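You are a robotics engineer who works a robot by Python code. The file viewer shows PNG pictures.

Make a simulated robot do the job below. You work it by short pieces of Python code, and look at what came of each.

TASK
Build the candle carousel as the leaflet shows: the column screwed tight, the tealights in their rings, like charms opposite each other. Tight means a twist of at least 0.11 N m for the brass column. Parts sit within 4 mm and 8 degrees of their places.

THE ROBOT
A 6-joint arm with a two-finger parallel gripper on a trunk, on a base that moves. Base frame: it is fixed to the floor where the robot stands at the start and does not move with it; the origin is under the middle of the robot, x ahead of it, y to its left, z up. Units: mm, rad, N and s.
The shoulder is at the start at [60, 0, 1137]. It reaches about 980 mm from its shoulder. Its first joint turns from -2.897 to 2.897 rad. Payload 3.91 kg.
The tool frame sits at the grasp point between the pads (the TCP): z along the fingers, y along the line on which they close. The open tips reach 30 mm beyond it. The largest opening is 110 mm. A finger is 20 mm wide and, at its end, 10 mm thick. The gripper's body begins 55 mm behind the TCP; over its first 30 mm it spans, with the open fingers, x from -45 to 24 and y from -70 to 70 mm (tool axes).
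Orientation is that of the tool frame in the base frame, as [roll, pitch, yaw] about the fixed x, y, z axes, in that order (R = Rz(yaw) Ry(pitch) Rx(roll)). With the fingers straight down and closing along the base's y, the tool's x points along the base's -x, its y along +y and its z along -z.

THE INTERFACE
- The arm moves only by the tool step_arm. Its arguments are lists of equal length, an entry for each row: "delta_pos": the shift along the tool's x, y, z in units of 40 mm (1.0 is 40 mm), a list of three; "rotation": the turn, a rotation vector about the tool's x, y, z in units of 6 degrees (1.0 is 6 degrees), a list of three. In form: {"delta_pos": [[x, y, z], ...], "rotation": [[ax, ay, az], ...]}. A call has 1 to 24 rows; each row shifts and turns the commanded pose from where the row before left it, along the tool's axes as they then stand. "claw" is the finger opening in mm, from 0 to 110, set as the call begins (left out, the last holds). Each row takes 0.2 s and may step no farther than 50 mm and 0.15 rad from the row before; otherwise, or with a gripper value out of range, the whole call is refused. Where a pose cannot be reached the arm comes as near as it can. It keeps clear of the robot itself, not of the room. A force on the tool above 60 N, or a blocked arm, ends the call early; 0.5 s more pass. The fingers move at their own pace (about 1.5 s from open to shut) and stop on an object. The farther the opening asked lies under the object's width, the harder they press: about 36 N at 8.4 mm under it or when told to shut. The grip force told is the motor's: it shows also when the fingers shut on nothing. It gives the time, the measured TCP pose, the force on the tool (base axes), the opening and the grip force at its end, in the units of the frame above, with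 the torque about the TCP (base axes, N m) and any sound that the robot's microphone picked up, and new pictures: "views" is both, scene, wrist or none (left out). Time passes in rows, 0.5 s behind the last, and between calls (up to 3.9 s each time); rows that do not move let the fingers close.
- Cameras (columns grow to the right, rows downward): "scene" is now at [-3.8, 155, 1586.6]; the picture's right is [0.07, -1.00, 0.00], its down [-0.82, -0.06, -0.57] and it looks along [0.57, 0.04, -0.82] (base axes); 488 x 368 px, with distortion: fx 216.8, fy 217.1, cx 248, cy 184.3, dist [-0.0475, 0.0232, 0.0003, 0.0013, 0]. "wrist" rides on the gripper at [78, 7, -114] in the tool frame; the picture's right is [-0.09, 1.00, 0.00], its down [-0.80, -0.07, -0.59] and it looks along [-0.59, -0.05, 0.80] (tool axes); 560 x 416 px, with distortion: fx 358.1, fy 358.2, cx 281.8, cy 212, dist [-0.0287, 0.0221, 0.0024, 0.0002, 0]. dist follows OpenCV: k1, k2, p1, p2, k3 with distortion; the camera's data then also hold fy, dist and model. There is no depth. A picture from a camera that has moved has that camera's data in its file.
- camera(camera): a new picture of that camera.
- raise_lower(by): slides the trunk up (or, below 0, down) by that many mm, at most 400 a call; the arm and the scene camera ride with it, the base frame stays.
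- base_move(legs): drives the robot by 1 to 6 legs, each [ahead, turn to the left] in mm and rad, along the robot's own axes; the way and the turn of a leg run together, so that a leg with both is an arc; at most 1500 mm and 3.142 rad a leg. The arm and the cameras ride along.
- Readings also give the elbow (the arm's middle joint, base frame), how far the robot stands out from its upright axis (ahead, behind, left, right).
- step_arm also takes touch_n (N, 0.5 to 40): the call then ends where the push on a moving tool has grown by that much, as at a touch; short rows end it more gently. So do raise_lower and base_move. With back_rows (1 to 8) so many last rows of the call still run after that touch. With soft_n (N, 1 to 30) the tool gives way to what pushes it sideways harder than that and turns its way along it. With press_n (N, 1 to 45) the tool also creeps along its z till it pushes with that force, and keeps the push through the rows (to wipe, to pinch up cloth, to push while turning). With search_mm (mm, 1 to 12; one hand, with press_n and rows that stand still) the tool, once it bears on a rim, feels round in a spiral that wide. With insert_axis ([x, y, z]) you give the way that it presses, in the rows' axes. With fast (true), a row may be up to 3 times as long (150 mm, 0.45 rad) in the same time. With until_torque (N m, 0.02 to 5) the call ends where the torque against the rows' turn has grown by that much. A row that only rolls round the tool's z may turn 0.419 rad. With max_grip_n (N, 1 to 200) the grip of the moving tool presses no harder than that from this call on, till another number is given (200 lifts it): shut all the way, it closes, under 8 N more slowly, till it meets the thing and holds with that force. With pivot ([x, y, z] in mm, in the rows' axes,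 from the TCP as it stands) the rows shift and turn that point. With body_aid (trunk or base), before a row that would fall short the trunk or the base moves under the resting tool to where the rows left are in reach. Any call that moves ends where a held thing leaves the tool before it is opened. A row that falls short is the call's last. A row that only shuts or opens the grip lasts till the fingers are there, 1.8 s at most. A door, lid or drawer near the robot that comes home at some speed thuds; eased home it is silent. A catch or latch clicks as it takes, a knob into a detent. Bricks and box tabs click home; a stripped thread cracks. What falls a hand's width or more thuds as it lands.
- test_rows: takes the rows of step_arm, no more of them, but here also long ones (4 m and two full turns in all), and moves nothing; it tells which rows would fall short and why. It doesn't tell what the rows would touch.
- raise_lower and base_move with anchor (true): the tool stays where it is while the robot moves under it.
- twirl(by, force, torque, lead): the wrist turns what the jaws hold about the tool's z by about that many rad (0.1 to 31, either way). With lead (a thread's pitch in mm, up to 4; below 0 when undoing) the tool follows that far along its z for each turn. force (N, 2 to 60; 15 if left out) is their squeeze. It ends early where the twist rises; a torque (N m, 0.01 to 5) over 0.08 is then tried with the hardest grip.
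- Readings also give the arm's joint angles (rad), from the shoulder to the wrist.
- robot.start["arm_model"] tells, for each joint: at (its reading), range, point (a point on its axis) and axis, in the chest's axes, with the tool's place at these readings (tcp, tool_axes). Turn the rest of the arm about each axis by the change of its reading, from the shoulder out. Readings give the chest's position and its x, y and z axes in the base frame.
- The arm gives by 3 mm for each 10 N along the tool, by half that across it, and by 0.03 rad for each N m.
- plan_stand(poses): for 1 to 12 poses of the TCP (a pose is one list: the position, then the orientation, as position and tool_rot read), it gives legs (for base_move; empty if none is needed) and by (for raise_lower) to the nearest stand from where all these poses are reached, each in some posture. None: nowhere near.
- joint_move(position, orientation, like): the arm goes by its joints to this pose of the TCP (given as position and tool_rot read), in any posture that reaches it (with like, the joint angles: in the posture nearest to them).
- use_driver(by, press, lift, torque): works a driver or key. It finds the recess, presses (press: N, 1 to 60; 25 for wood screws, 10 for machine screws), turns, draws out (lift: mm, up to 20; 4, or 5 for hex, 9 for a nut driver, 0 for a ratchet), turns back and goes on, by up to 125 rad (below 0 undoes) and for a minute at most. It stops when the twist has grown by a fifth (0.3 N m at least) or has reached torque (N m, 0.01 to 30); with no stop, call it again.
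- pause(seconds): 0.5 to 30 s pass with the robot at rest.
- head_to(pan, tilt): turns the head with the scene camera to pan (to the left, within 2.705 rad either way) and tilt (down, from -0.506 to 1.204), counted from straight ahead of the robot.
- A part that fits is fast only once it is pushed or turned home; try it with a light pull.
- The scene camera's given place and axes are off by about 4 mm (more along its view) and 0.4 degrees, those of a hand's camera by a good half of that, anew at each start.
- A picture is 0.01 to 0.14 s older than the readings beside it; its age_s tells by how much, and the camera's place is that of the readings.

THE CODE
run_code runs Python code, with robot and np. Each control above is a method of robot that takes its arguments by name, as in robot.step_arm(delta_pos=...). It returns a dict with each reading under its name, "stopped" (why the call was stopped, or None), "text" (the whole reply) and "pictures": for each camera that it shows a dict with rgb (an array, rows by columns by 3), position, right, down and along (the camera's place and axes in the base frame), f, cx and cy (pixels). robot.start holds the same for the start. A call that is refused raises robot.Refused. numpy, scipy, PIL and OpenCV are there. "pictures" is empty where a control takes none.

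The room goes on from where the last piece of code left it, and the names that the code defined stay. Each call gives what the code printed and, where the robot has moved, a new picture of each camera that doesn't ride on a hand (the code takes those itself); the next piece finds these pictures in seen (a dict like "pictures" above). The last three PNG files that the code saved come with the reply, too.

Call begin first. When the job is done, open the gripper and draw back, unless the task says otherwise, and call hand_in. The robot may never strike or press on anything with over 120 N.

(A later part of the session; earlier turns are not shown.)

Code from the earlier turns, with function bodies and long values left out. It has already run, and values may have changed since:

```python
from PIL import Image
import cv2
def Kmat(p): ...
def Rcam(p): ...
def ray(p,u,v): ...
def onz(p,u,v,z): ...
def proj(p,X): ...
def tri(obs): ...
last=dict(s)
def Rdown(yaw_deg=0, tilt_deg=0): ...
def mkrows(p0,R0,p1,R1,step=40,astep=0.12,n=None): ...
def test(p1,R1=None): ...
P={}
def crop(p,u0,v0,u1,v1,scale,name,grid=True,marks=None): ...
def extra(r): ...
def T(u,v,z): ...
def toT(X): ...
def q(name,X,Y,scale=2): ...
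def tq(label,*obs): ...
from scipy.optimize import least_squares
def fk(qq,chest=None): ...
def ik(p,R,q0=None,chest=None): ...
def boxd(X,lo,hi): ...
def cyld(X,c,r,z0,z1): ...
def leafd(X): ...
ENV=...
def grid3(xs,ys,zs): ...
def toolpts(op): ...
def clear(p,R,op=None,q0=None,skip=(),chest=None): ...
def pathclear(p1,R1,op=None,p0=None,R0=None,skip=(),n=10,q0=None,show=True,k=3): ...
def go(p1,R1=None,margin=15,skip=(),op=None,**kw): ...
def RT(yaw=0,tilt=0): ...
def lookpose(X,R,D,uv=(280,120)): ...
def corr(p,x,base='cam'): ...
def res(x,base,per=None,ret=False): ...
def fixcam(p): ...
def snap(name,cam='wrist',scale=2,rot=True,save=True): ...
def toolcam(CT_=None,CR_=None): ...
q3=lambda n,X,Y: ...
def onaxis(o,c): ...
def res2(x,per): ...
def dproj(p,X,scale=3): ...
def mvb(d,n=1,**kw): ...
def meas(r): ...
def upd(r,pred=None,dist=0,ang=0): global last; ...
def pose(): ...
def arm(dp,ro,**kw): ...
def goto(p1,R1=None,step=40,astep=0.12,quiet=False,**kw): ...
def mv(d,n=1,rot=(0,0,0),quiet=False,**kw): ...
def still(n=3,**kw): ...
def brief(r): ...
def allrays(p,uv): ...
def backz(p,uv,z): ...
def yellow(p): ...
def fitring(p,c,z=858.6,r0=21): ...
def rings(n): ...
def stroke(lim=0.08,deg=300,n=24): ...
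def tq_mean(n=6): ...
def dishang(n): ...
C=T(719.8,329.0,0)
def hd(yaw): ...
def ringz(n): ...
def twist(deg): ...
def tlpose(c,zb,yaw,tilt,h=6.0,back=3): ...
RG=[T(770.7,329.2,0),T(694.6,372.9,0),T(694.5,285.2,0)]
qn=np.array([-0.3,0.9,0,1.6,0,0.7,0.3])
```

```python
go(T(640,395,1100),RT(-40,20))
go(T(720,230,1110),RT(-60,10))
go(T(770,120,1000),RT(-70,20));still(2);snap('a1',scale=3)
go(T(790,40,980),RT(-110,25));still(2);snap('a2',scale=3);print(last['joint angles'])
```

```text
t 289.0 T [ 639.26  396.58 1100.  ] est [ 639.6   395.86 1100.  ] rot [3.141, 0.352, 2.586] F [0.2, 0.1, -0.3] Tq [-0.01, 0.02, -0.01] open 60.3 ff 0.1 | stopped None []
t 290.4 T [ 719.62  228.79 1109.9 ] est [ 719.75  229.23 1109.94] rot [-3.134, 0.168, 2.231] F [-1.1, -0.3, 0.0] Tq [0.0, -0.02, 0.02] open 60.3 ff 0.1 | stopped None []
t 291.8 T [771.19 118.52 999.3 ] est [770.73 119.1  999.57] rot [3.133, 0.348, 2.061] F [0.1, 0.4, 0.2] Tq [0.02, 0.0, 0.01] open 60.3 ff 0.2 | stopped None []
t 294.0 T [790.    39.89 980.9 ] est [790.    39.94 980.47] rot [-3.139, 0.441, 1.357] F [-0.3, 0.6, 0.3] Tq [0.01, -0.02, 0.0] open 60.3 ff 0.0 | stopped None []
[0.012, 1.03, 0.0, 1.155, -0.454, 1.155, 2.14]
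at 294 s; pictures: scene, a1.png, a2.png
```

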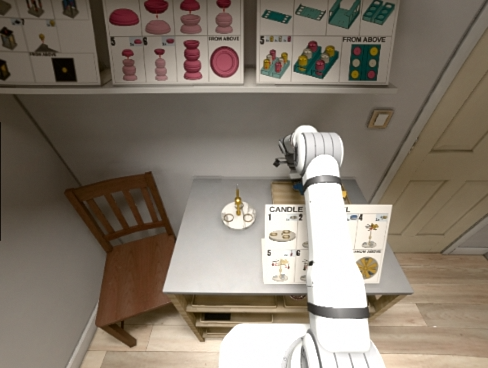

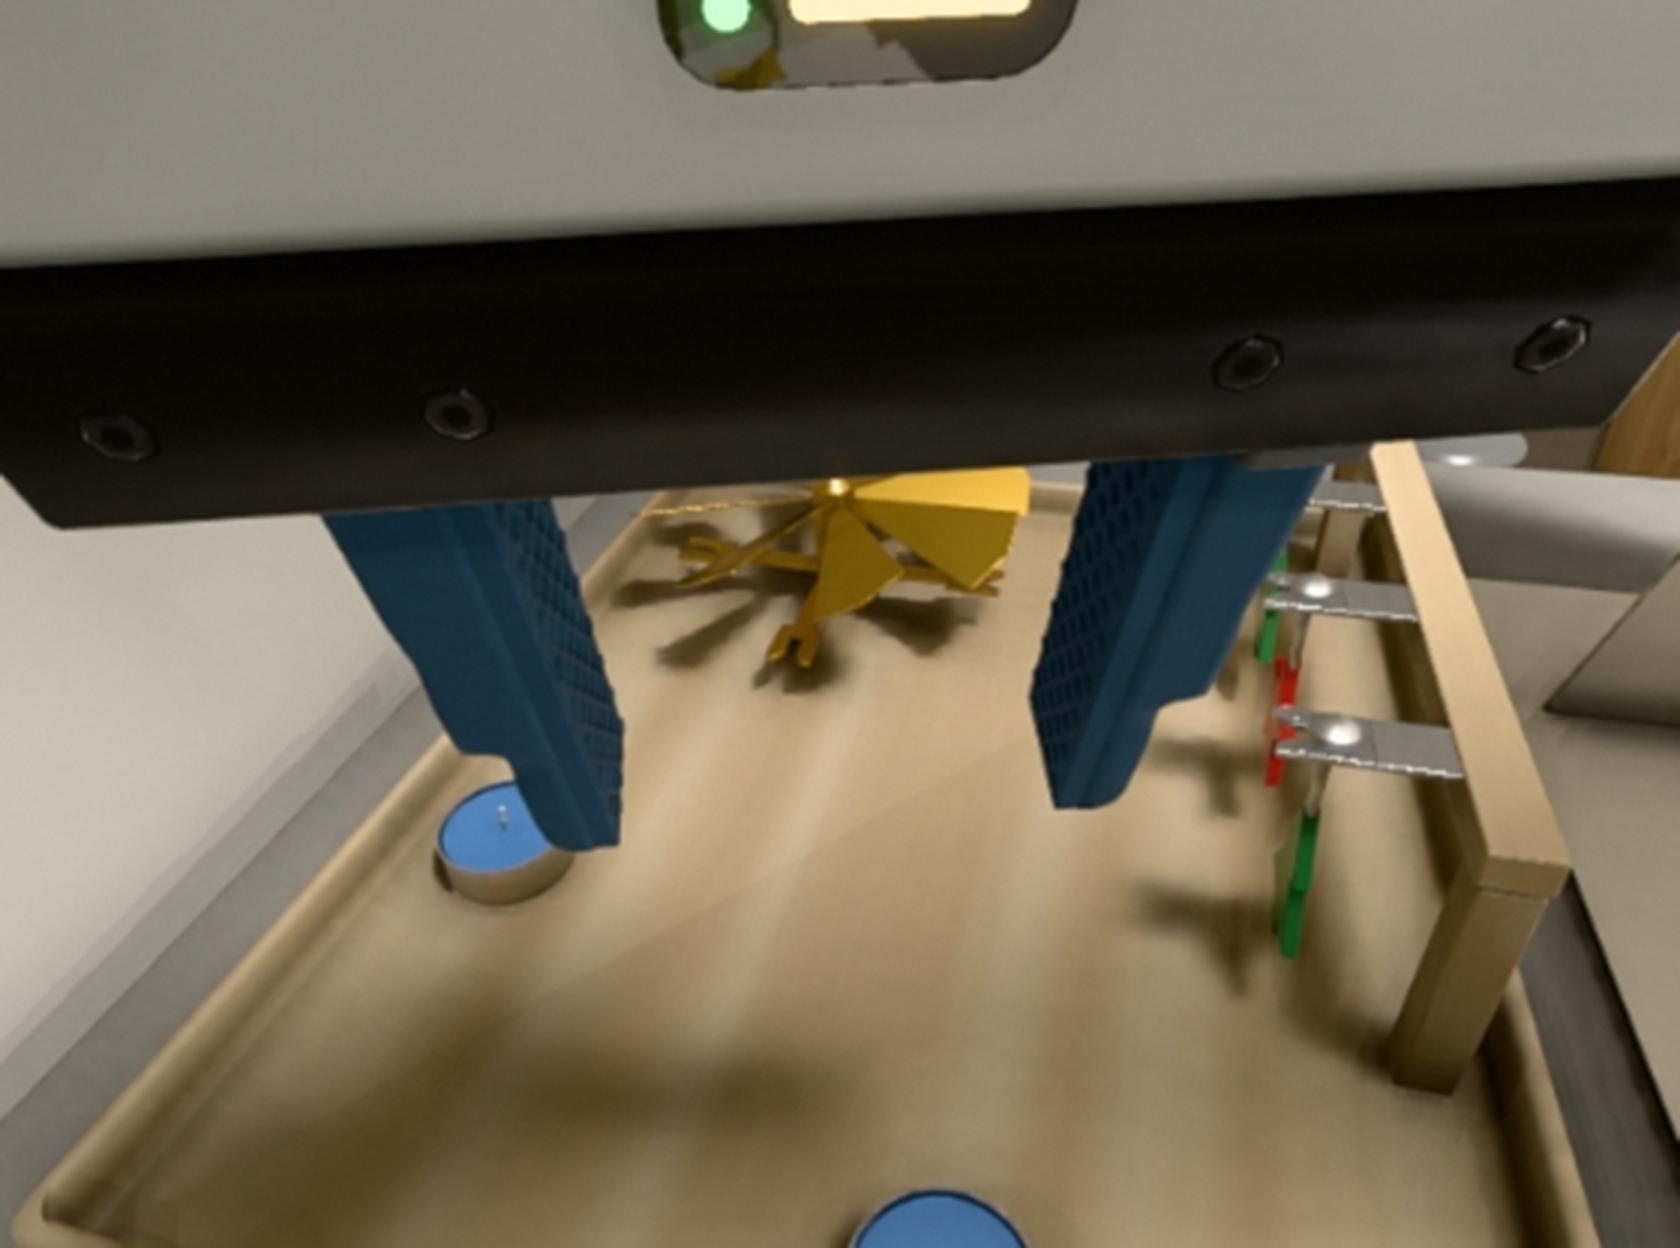

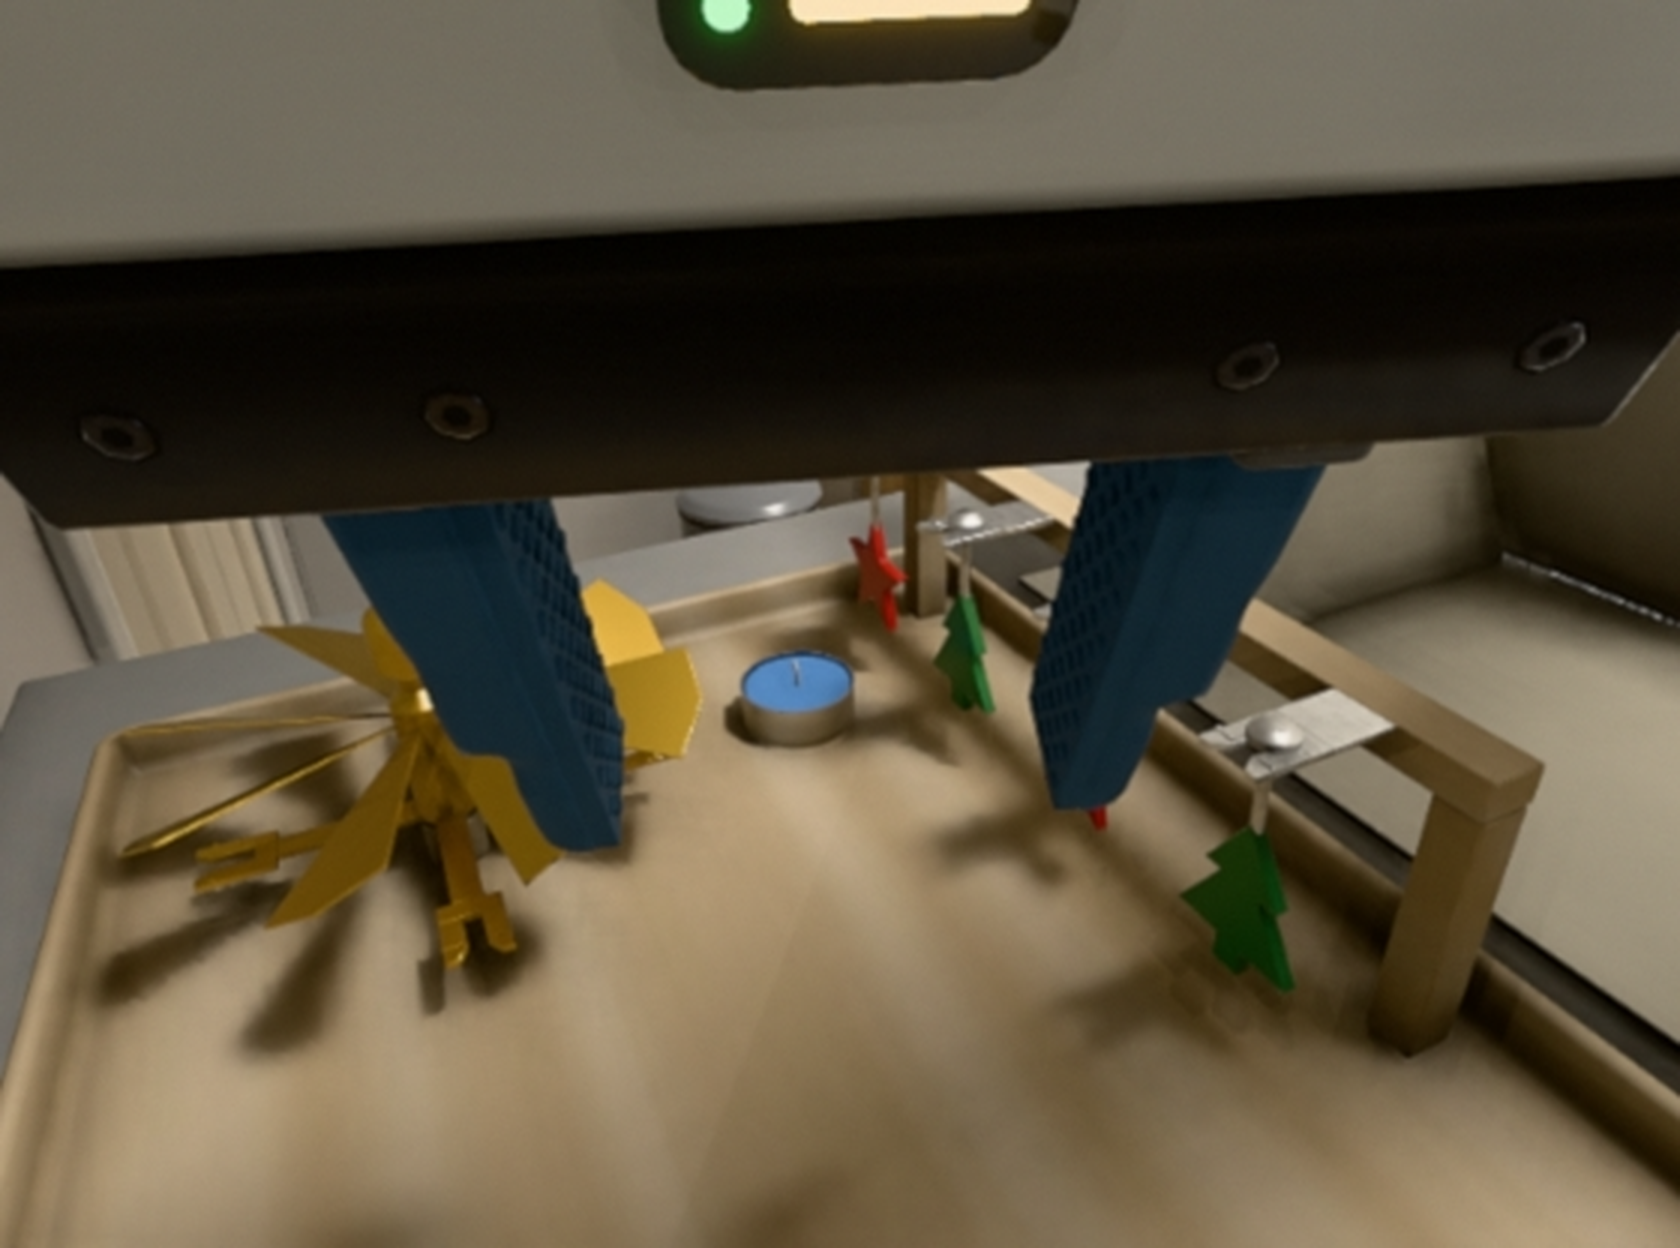

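```python
def bluec(p,X,rad=24):
    f=p['rgb'].astype(float);m=((f[...,2]-f[...,0])/(f[...,2]+10)>0.25)&(f[...,2]>70)&(f[...,0]/(f[...,2]+1)>0.22)
    circ=np.array(X)+rad*np.c_[np.cos(np.linspace(0,6.28,40)),np.sin(np.linspace(0,6.28,40)),np.zeros(40)]
    uv=proj(p,circ);k=np.zeros(m.shape,np.uint8);cv2.fillPoly(k,[np.round(uv).astype(np.int32)],1)
    m=(m&(k>0)).astype(np.uint8);n,lab,st,_=cv2.connectedComponentsWithStats(m)
    if n<2:return None
    m=(lab==1+st[1:,4].argmax()).astype(np.uint8)
    c=cv2.findContours(m,cv2.RETR_EXTERNAL,cv2.CHAIN_APPROX_NONE)[0][0][:,0];return cv2.convexHull(c)[:,0].astype(float)
def fittl(p,X,z=None):
    X=np.array(X,float)
    if z is not None:X[2]=z
    for rad in(27,23):
        c=bluec(p,X,rad);Y=backz(p,c,X[2])[:,:2]
        o=least_squares(lambda x:np.linalg.norm(Y-x[:2],axis=1)-x[2],np.r_[X[:2],18],loss='soft_l1',f_scale=0.5);X[:2]=o.x[:2]
    return X,o.x[2],np.std(o.fun)
TL={'A':T(751,127,857),'B':T(896,34,857),'C':T(725,-139,857)}
for k,ns in[('A',['k1','k2','k5','k7','s5','s6','t2']),('B',['k1','k2','k5','k7']),('C',['a2','t1'])]:
    obs=[]
    for n in ns:
        X,rr,e=fittl(P[n],TL[k]);print(k,n,toT(X),round(rr,1),round(e,2));obs.append((P[n],*proj(P[n],X)))
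    TL[k]=tq(k,*obs)
```

```text
A k1 [753.24 126.58 857.  ] 18.1 0.14
A k2 [752.3 126.5 857. ] 17.9 0.09
A k5 [753.06 126.35 857.  ] 18.2 0.07
A k7 [751.84 126.41 857.  ] 18.1 0.07
A s5 [750.06 123.83 857.  ] 18.1 0.12
A s6 [748.9 122.8 857. ] 18.1 0.13
A t2 [752.99 125.48 857.  ] 17.7 0.32
A [751.41 126.74 859.57] [2.31 0.54 1.   0.3  1.01 2.35 1.61]
B k1 [900.33  33.39 857.  ] 17.4 0.15
B k2 [898.81  34.19 857.  ] 17.6 0.22
B k5 [899.75  33.62 857.  ] 17.9 0.1
B k7 [898.01  34.28 857.  ] 17.9 0.11
B [898.76  34.36 857.47] [0.74 0.19 0.49 0.89]
C a2 [ 724.89 -139.69  857.  ] 18.0 0.26
C t1 [ 724.49 -138.19  857.  ] 17.8 0.15
C [ 724.83 -138.44  857.49] [0.55 0.55]
at 294 s; pictures: none, as the robot has not moved
```

```python
ENV['rotor']=lambda X:np.minimum(cyld(X,(843,-120),80,845,903),cyld(X,(843,-120),10,845,924))
ZF=842.6
TL['A']=T(752.4,126.5,857.5)
p,R=tlpose(TL['A'],ZF,-70,30,h=6.5)
go(T(770,120,1000),R,claw=54)
print(clear(p,R,op=54)[0][:4])
go(p+[0,0,25],R);still(2);snap('a3',scale=2)
X,rr,e=fittl(P['a3'],TL['A'],857.5);print(toT(X),rr,e);TL['A']=X
```

```text
t 296.2 T [ 769.47  119.88 1000.6 ] est [ 769.72  119.94 1000.31] rot [3.14, 0.524, 2.065] F [0.0, -0.8, -0.4] Tq [0.02, -0.01, -0.01] open 54.4 ff 0.2 | stopped None []
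[(6.1, 'fing', 'table'), (23.1, 'cam', 'column'), (31.0, 'fore', 'leaflet'), (45.9, 'fore', 'column')]
t 297.2 T [749.18 134.89 905.6 ] est [749.19 135.09 905.32] rot [3.141, 0.525, 2.063] F [-1.1, -0.5, 0.6] Tq [-0.01, 0.02, 0.0] open 54.4 ff 0.2 | stopped None []
[756.32 121.87 857.5 ] 16.005994925370423 2.13830200999439
at 298 s; pictures: scene, a3.png
```

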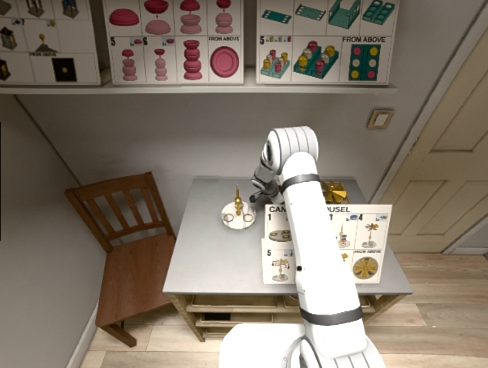

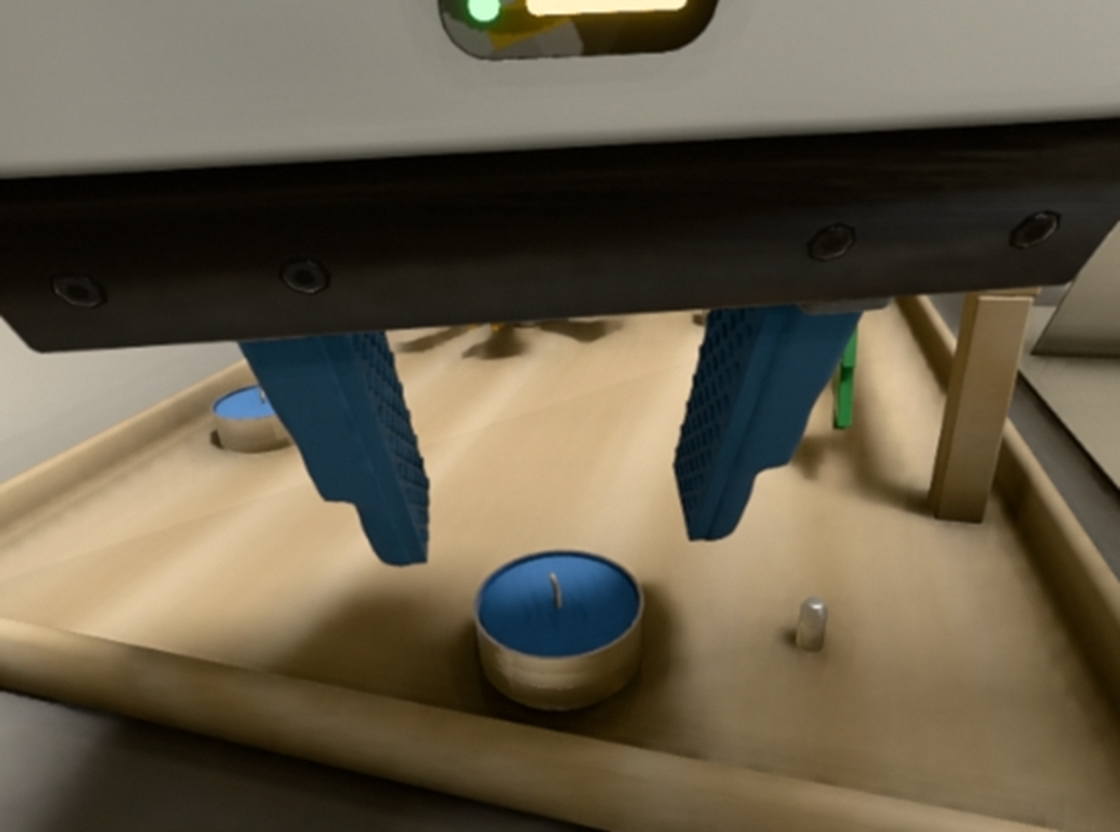

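```python
def bluec(p,X,rad=24):
    f=p['rgb'].astype(float);m=((f[...,2]-f[...,0])/(f[...,2]+10)>0.2)
    circ=np.array(X)+rad*np.c_[np.cos(np.linspace(0,6.28,40)),np.sin(np.linspace(0,6.28,40)),np.zeros(40)]
    uv=proj(p,circ);k=np.zeros(m.shape,np.uint8);cv2.fillPoly(k,[np.round(uv).astype(np.int32)],1)
    m=(m&(k>0)).astype(np.uint8);n,lab,st,_=cv2.connectedComponentsWithStats(m)
    m=(lab==1+st[1:,4].argmax()).astype(np.uint8)
    c=cv2.findContours(m,cv2.RETR_EXTERNAL,cv2.CHAIN_APPROX_NONE)[0][0][:,0];return cv2.convexHull(c)[:,0].astype(float)
X,rr,e=fittl(P['a3'],T(752.4,126.5,857.5));print(toT(X),rr,e)
tq('A',(P['a3'],*proj(P['a3'],X)),(P['k2'],*proj(P['k2'],T(752.3,126.5,857))),(P['k7'],*proj(P['k7'],T(751.84,126.4,857))))
# bottom edge nearest the camera
o,d=ray(*q('a3',562,710));c=T(752.3,126.5,0)
ts=np.linspace(100,260,3000);Y=o+ts[:,None]*d;i=np.argmax(np.linalg.norm(Y[:,:2]-c[:2],axis=1)<19);print('floor z',Y[i,2])
```

```text
[754.02 123.67 857.5 ] 18.400308451669716 0.08470985580260211
A [751.91 127.17 860.37] [0.99 0.17 0.85]
floor z 846.2875529419595
at 298 s; pictures: none, as the robot has not moved
```

```python
TL['A']=T(752.0,127.0,860)
p,R=tlpose(TL['A'],845,-70,30,h=6)
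goto(p,R,step=8)
r=mvb((0,0,-12),12,touch_n=2.5)
pp,RR=pose();zc=(pp+RR@[10,0,30])[2];print('corner z',zc);snap('a4',scale=2)
```

```text
t 298.8 T [747.11 136.69 881.9 ] est [748.3  136.05 881.96] rot [3.141, 0.526, 2.064] F [-0.3, -1.0, 0.3] Tq [0.0, 0.02, -0.02] open 54.4 ff 0.0 | stopped None []
t 301.0 T [749.32 137.29 876.2 ] est [749.32 137.29 876.2 ] rot [3.141, 0.526, 2.064] F [0.1, 0.8, 1.7] Tq [-0.04, 0.01, 0.01] open 54.0 ff 0.0 | stopped stopped in row 8: the force on the tool changed by as much as was asked; the commanded pose now lies on the row's line, as far along as the tool got ["stopped in row 8: the force on the tool changed by as much as was asked; the commanded pose now lies on the row's line, as far along as the tool got"]
corner z 845.2345548965371
at 301 s; pictures: scene, a4.png
```

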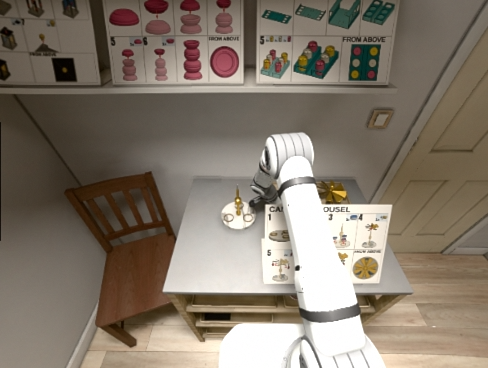

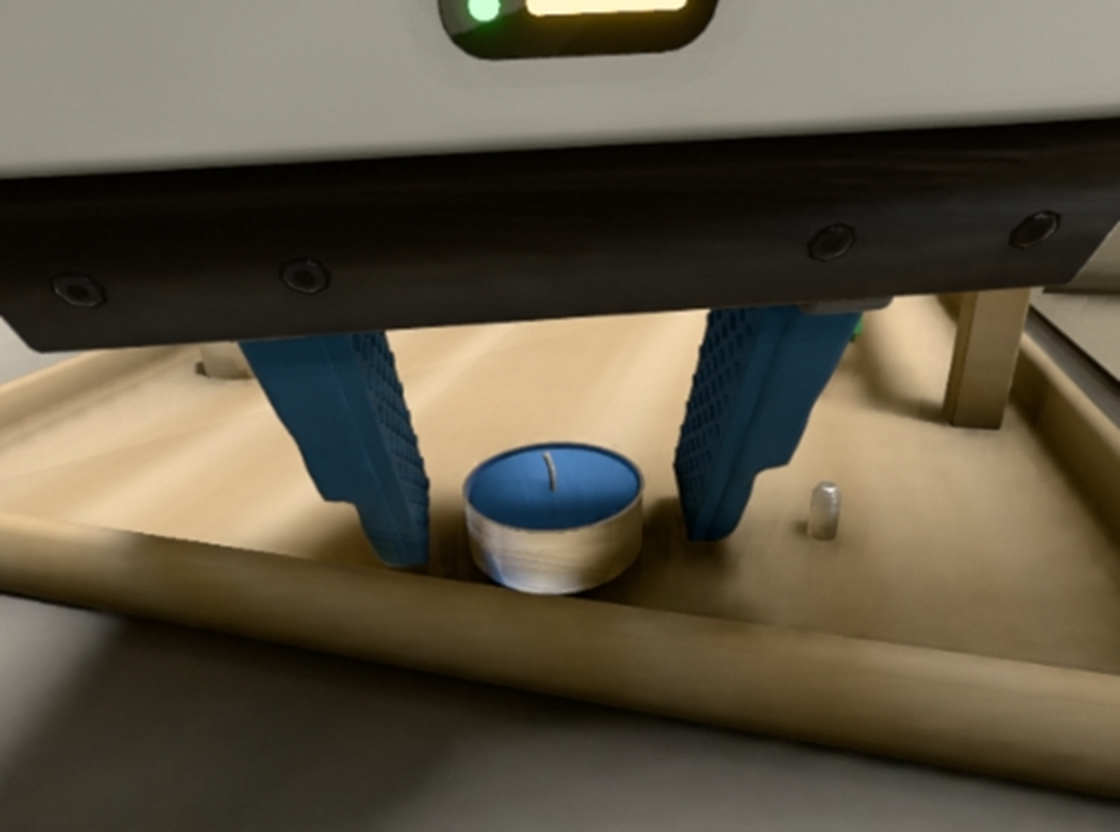

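```python
ZF=845.0
p,R=tlpose(TL['A'],ZF,-70,30,h=7)
goto(p,R,step=4);still(2);snap('a5',save=False)
X,rr,e=fittl(P['a5'],TL['A'],860);print(toT(X),rr,e)
still(8,claw=0,max_grip_n=12);brief(last)
pp,RR=pose();tl_in=RR.T@(np.array([X[0],X[1],ZF])-pp);print('bottom centre in tool',tl_in);snap('a6',save=False)
mvb((0,0,40),4);still(2);snap('a7',scale=2)
crop('a6',220,100,340,210,6,'a')
```

```text
t 301.6 T [748.25 135.42 882.6 ] est [748.52 135.59 882.78] rot [3.14, 0.525, 2.054] F [-0.3, -0.4, -0.5] Tq [0.05, -0.01, 0.01] open 54.2 ff 0.0 | stopped None []
[753.37 126.74 860.  ] 17.976531922574424 0.13606472103161119
t 305.3 T [746.85 134.81 882.6 ] est [747.94 135.31 882.66] rot [-3.14, 0.527, 2.055] F [1.6, 0.3, 1.7] Tq [0.02, 0.01, 0.04] open 36.2 ff 9.2 | stopped None ['mean force: [0.08, -0.08, 0.34]']
bottom centre in tool [10.34  2.22 37.54]
t 306.6 T [747.95 135.46 923.1 ] est [747.94 135.36 922.79] rot [-3.139, 0.525, 2.056] F [0.7, 0.8, 0.4] Tq [0.02, 0.04, -0.01] open 36.2 ff 9.9 | stopped None []
at 307 s; pictures: scene, a7.png, a.png
```

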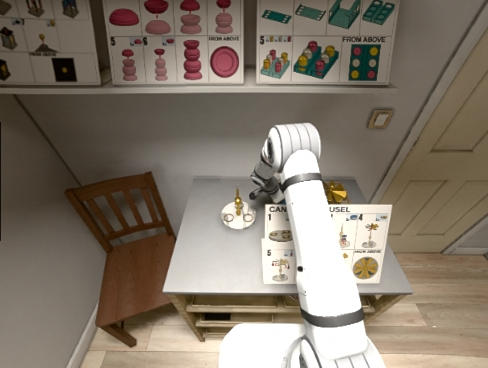

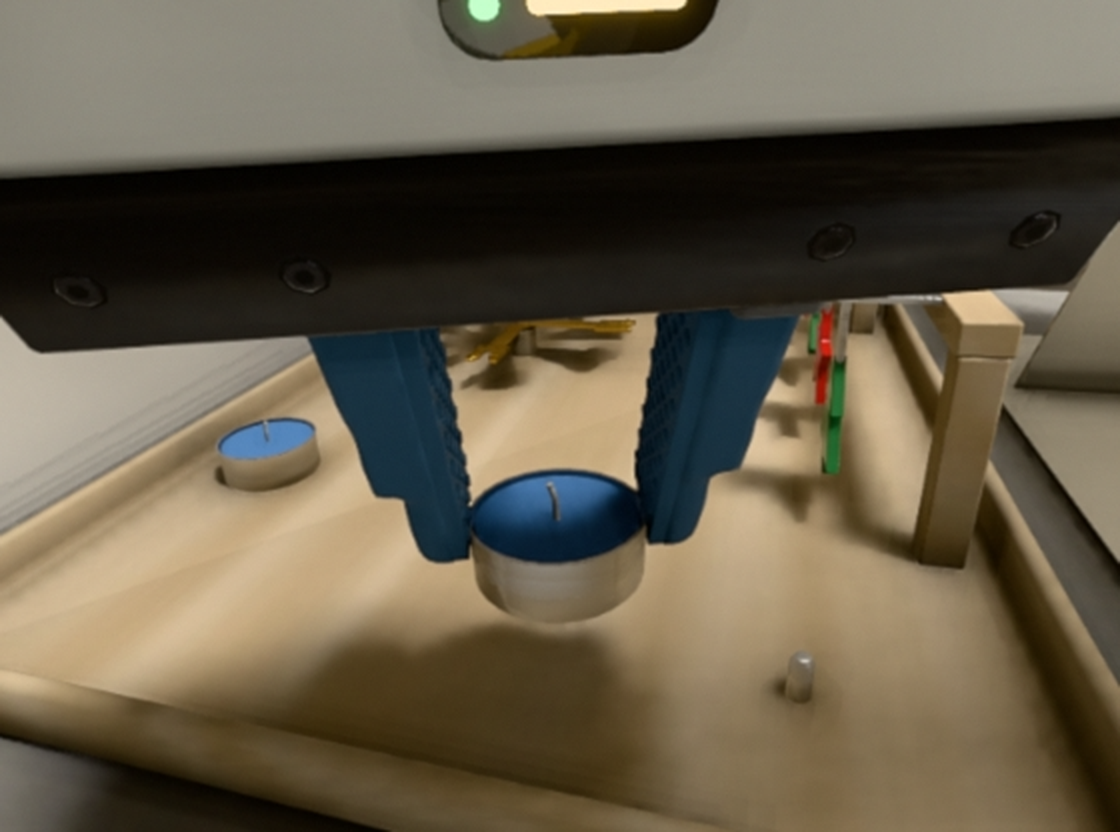

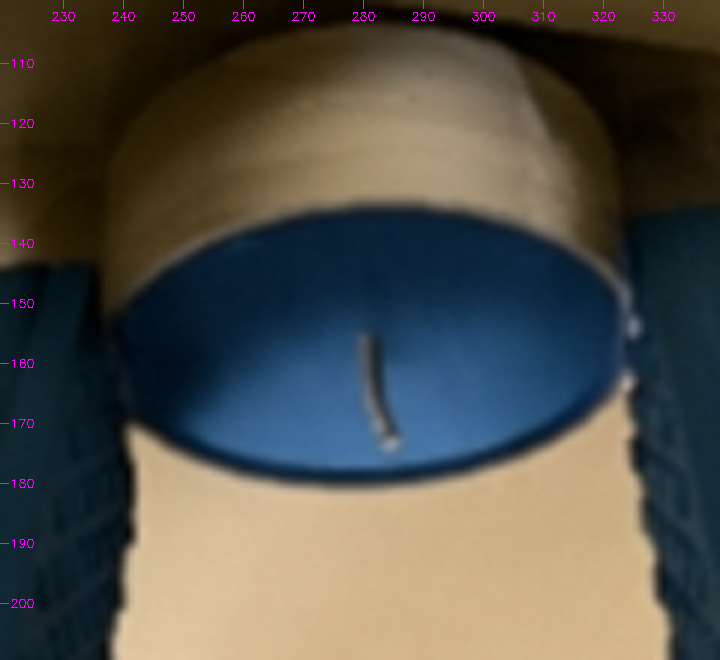

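```python
tl_in=np.array([10.8,0,37.2]);ZD=857.3
def hover(c,R,h): return np.array([c[0],c[1],ZD+h])-R@tl_in
R=RT(-70,30)
go(T(760,120,1150),R,margin=12,step=30)
R=RT(-60,30)
go(T(660,440,1130),R,step=35)
go(T(665,425,960),R,step=30)
go(hover(RG[1],R,40),R,step=20);still(2);snap('b1',scale=3)
print(toT(fitring(P['b1'],RG[1],z=860.3)[0]),toT(fitring(P['b1'],RG[1],z=858.6)[0]),fitring(P['b1'],RG[1],z=860.3)[1:])
```

```text
t 309.1 T [ 758.99  119.35 1149.4 ] est [ 759.34  119.57 1149.61] rot [3.14, 0.522, 2.062] F [-0.3, -0.1, -0.6] Tq [0.01, 0.02, -0.02] open 36.2 ff 9.9 | stopped None []
t 311.7 T [ 660.23  441.78 1131.1 ] est [ 660.19  441.43 1130.89] rot [3.14, 0.523, 2.231] F [-0.7, 0.4, -0.6] Tq [0.04, 0.02, 0.01] open 36.2 ff 9.3 | stopped None []
t 313.4 T [664.37 424.02 958.8 ] est [664.6  424.37 959.24] rot [-3.14, 0.524, 2.238] F [-0.2, -0.8, -0.5] Tq [0.02, 0.03, 0.01] open 36.2 ff 9.8 | stopped None []
t 314.5 T [689.47 378.23 934.6 ] est [689.47 378.23 934.6 ] rot [-3.141, 0.522, 2.239] F [-0.4, -0.3, 0.4] Tq [-0.01, -0.03, -0.01] open 36.2 ff 9.5 | stopped None []
[695.42 371.29 860.3 ] [695.99 370.06 858.6 ] (np.float64(20.897349740326057), np.int64(2555))
at 315 s; pictures: scene, b1.png
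```

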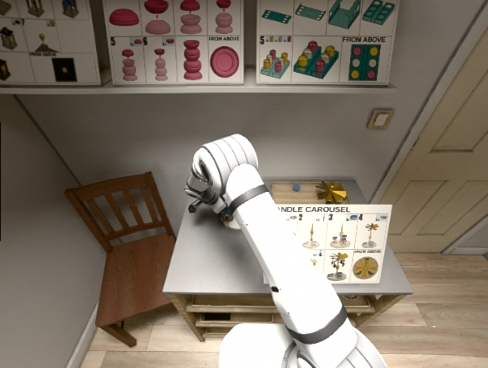

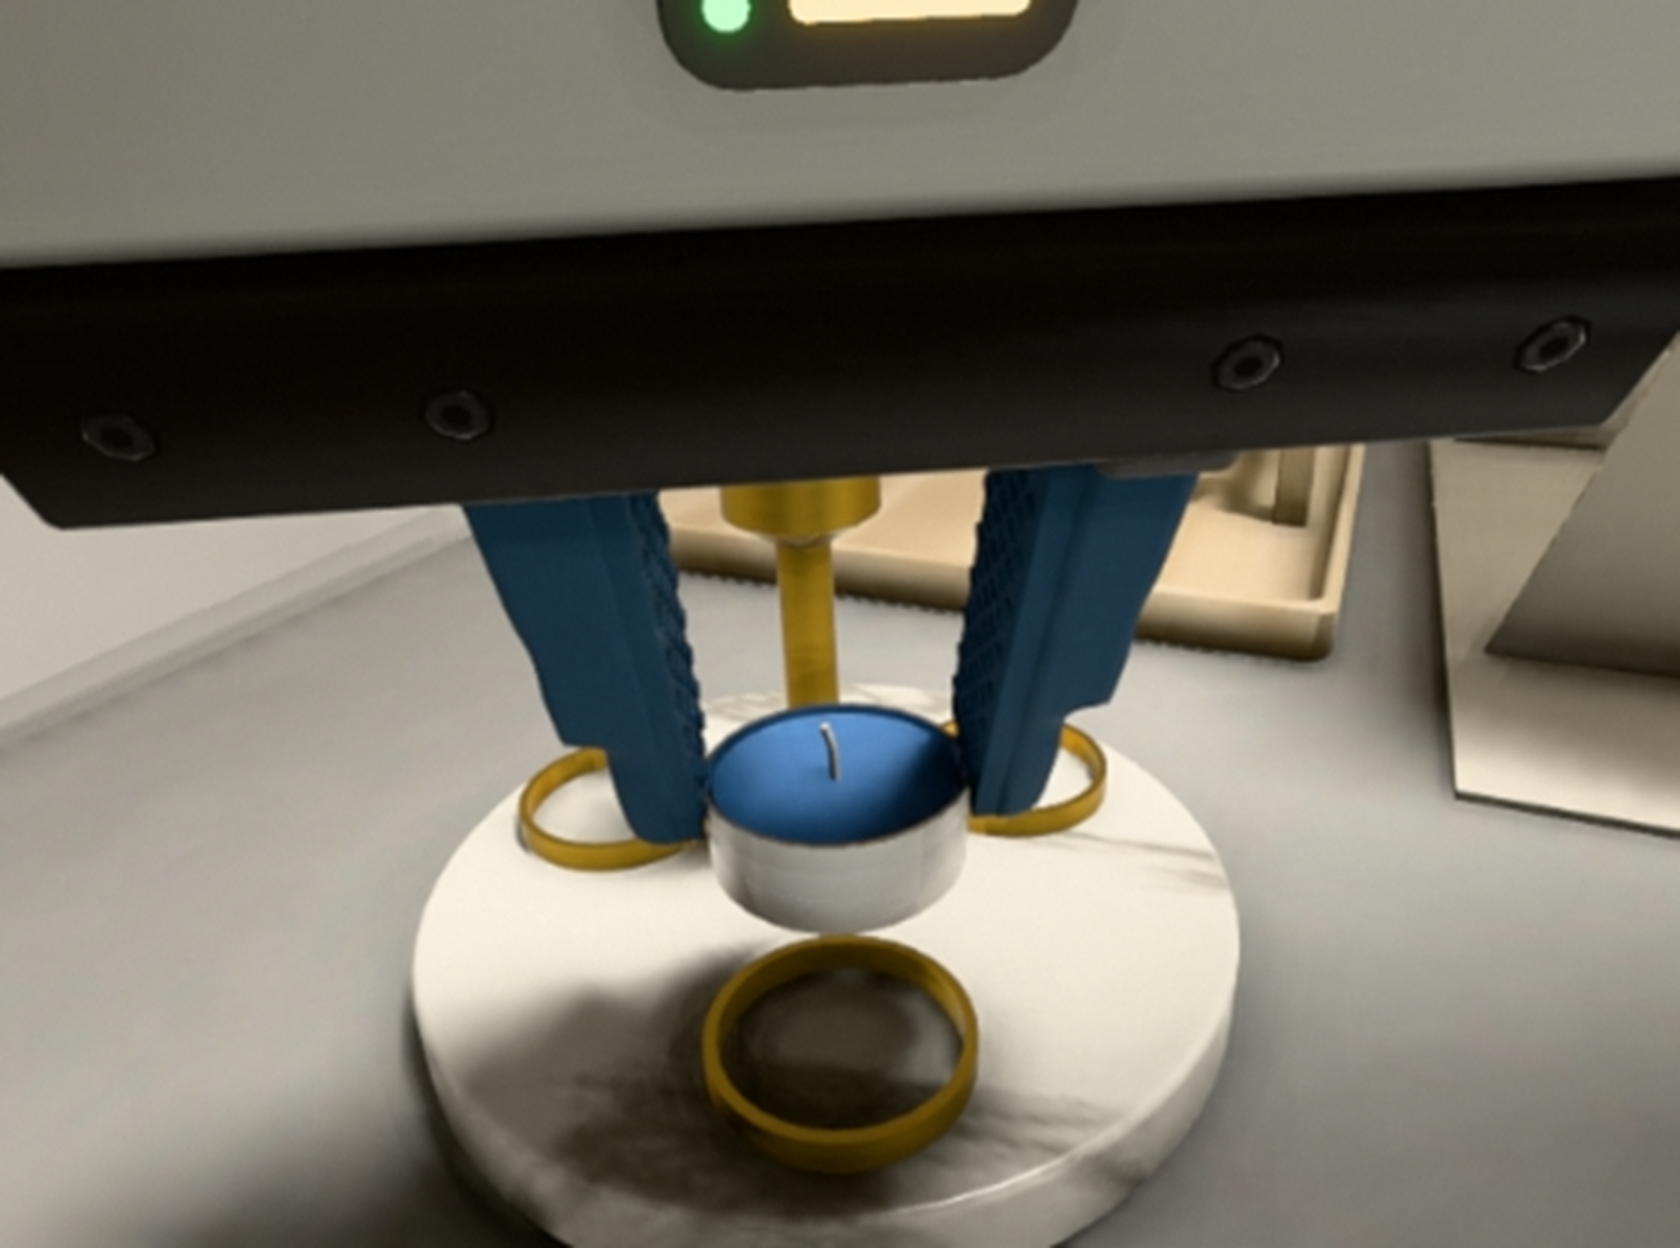

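```python
def botz():
    p,R=pose();return toT(p+R@tl_in)
goto(hover(T(695.0,372.1,0),R,10),R,step=8);still(2);snap('b2',scale=3)
r=mvb((0,0,-12),16,touch_n=1.5);print('bottom',botz());snap('b3',scale=3)
```

```text
t 316.3 T [692.5  381.73 905.1 ] est [692.5  381.73 905.1 ] rot [-3.141, 0.523, 2.239] F [-1.0, 0.4, 0.2] Tq [0.0, 0.0, 0.0] open 36.2 ff 9.8 | stopped None []
t 318.9 T [691.97 381.61 899.9 ] est [691.97 381.61 899.9 ] rot [3.141, 0.525, 2.23] F [0.7, -0.2, 0.0] Tq [-0.04, -0.01, -0.02] open 36.2 ff 9.7 | stopped stopped in row 7: the force on the tool changed by as much as was asked; the commanded pose now lies on the row's line, as far along as the tool got ["stopped in row 7: the force on the tool changed by as much as was asked; the commanded pose now lies on the row's line, as far along as the tool got"]
bottom [696.59 373.54 862.3 ]
at 319 s; pictures: scene, b2.png, b3.png
```

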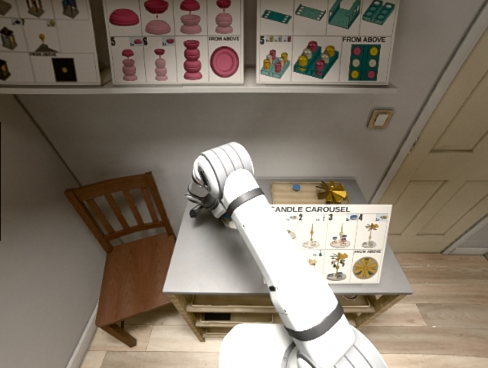

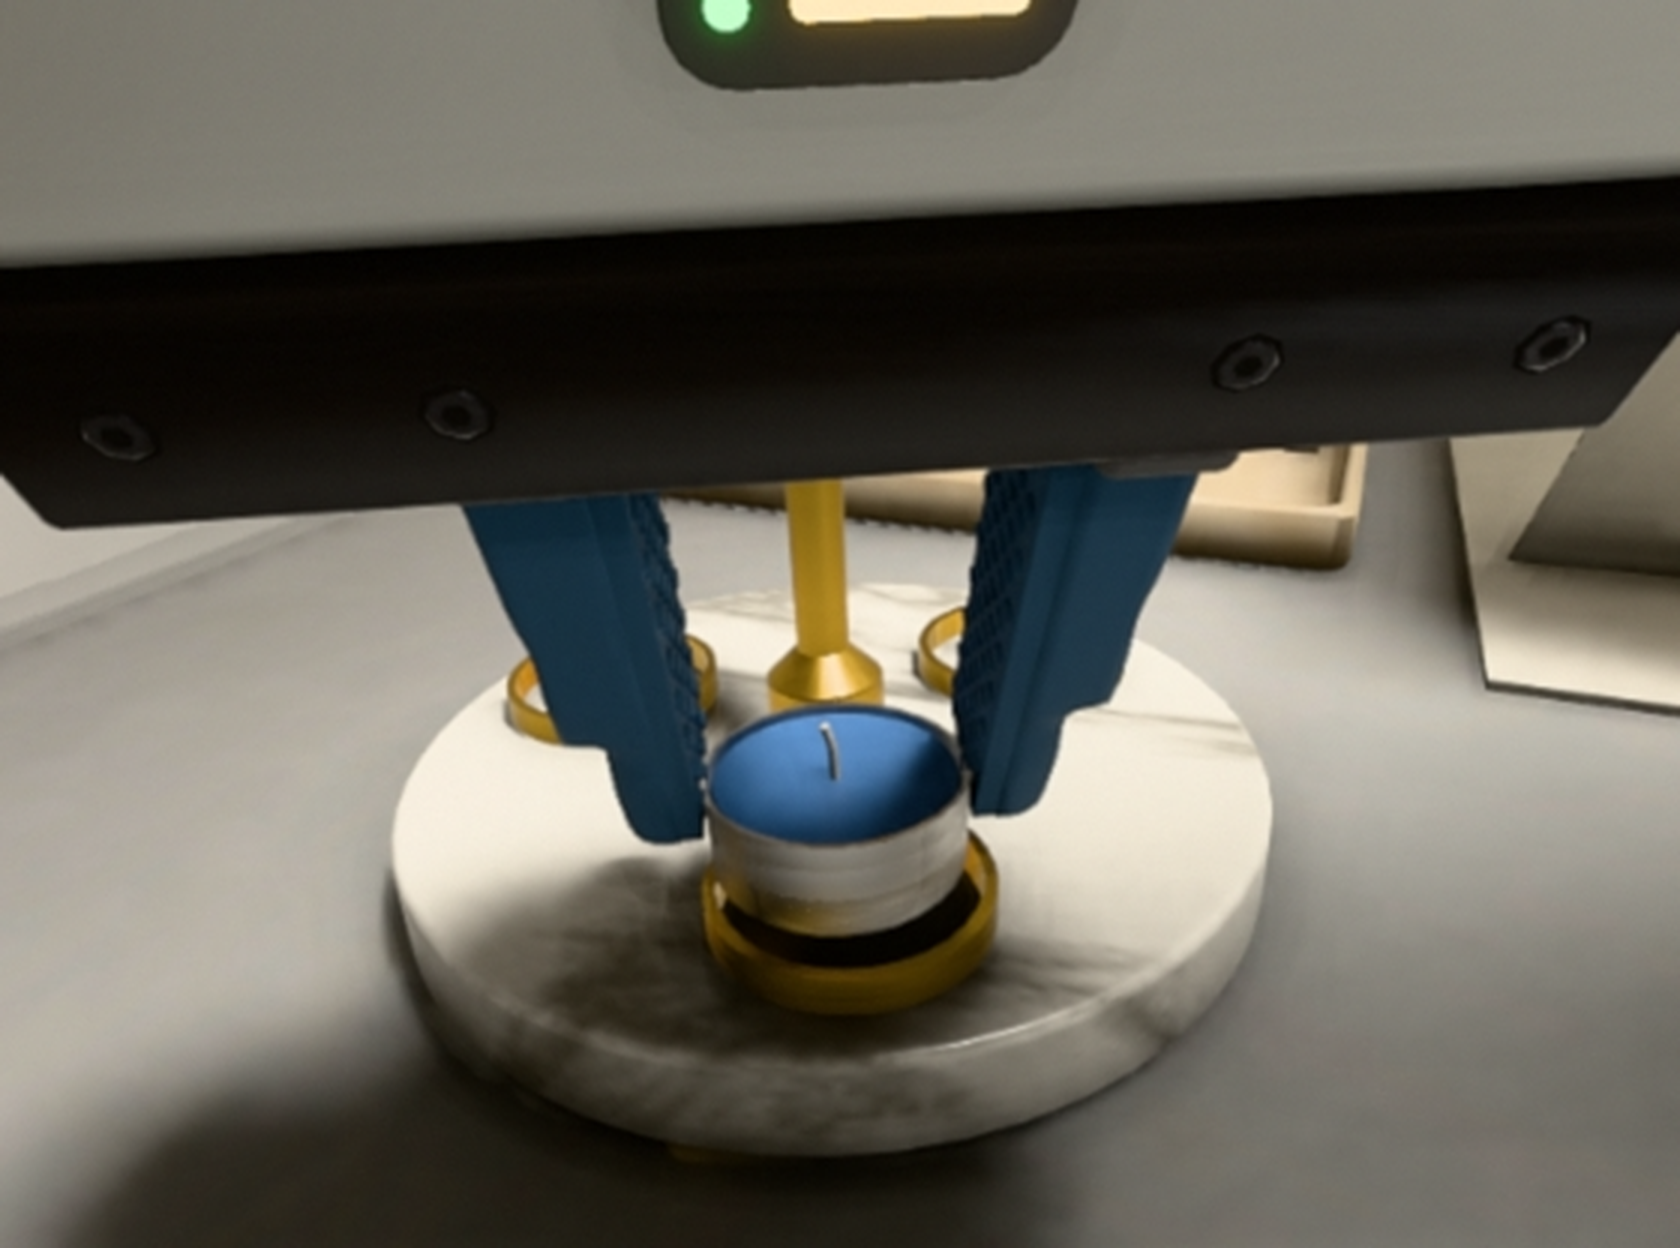

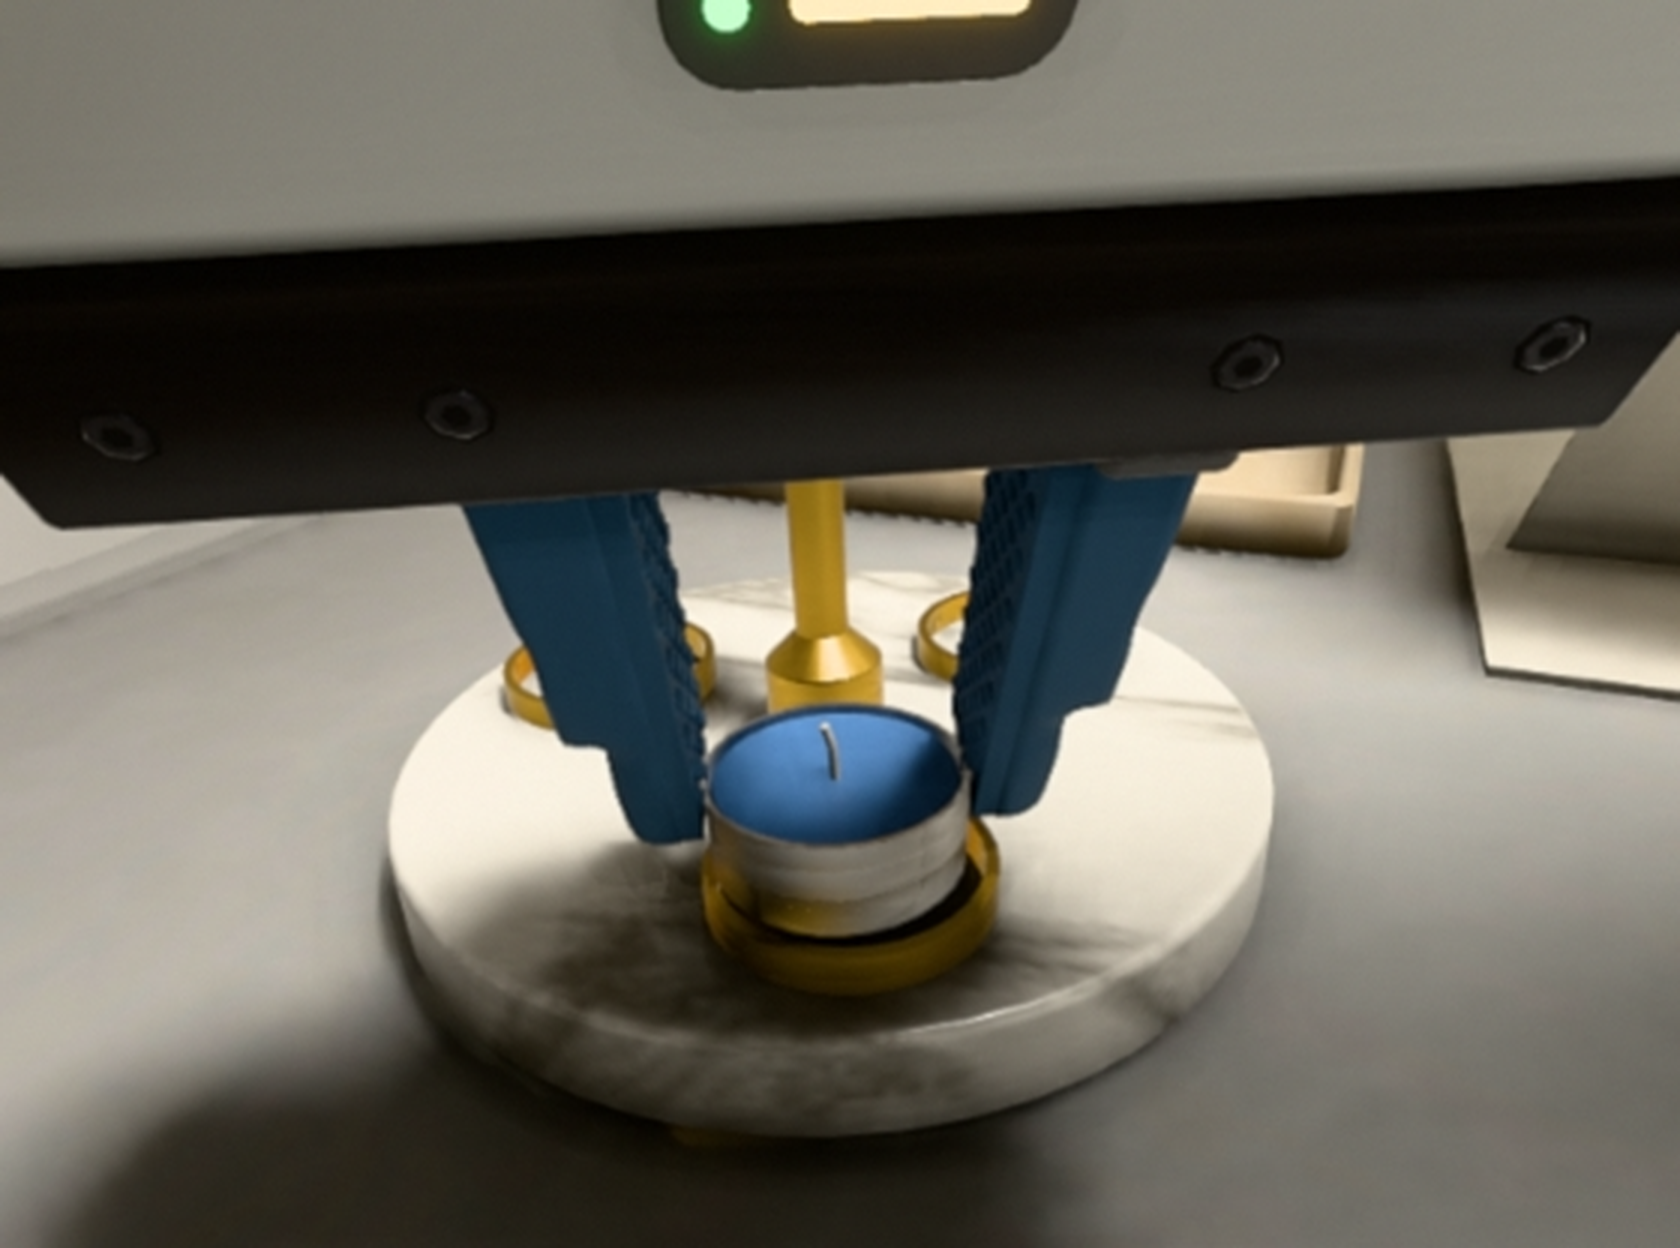

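```python
mvb((0,0,2.5),2);mv((0,-1.8,0),2);still(2);snap('b4',save=False)
r=mvb((0,0,-10),14,touch_n=1.5);print('bottom',botz());snap('b5',save=False)
def dcrop(n,x0,y0,x1,y1,sc=2):
    # crop given in 3x rotated display coordinates
    im=cv2.resize(np.ascontiguousarray(P[n]['rgb'][::-1,::-1]),None,fx=3*sc,fy=3*sc,interpolation=cv2.INTER_CUBIC)[int(y0*sc):int(y1*sc),int(x0*sc):int(x1*sc)].copy()
    for x in range((x0//50+1)*50,x1,50):
        cv2.line(im,(int((x-x0)*sc),0),(int((x-x0)*sc),8),(255,0,255),1);cv2.putText(im,str(x),(int((x-x0)*sc)-14,20),0,0.45,(255,0,255),1)
    for y in range((y0//50+1)*50,y1,50):
        cv2.line(im,(0,int((y-y0)*sc)),(8,int((y-y0)*sc)),(255,0,255),1);cv2.putText(im,str(y),(10,int((y-y0)*sc)+4),0,0.45,(255,0,255),1)
    return im
def show(name,*ims): Image.fromarray(np.hstack(ims)).save(name+'.png')
show('a',dcrop('b4',640,660,1040,1040),dcrop('b5',640,660,1040,1040))
```

```text
t 319.7 T [692.41 381.14 904.2 ] est [692.2  381.37 903.33] rot [3.141, 0.525, 2.23] F [-0.6, -0.2, -0.1] Tq [-0.01, 0.0, 0.02] open 36.2 ff 9.4 | stopped None []
t 320.4 T [690.36 379.51 903.6 ] est [690.53 380.12 903.43] rot [3.141, 0.525, 2.23] F [0.0, 0.6, -0.5] Tq [-0.03, 0.02, 0.01] open 36.2 ff 9.9 | stopped None []
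t 324.0 T [690.15 380.15 893.7 ] est [690.15 380.15 893.7 ] rot [3.141, 0.525, 2.23] F [0.2, -0.7, 0.4] Tq [-0.05, -0.01, 0.0] open 36.2 ff 9.4 | stopped stopped in row 13: the force on the tool changed by as much as was asked; the commanded pose now lies on the row's line, as far along as the tool got ["stopped in row 13: the force on the tool changed by as much as was asked; the commanded pose now lies on the row's line, as far along as the tool got"]
bottom [694.77 372.08 856.1 ]
at 324 s; pictures: scene, a.png
```

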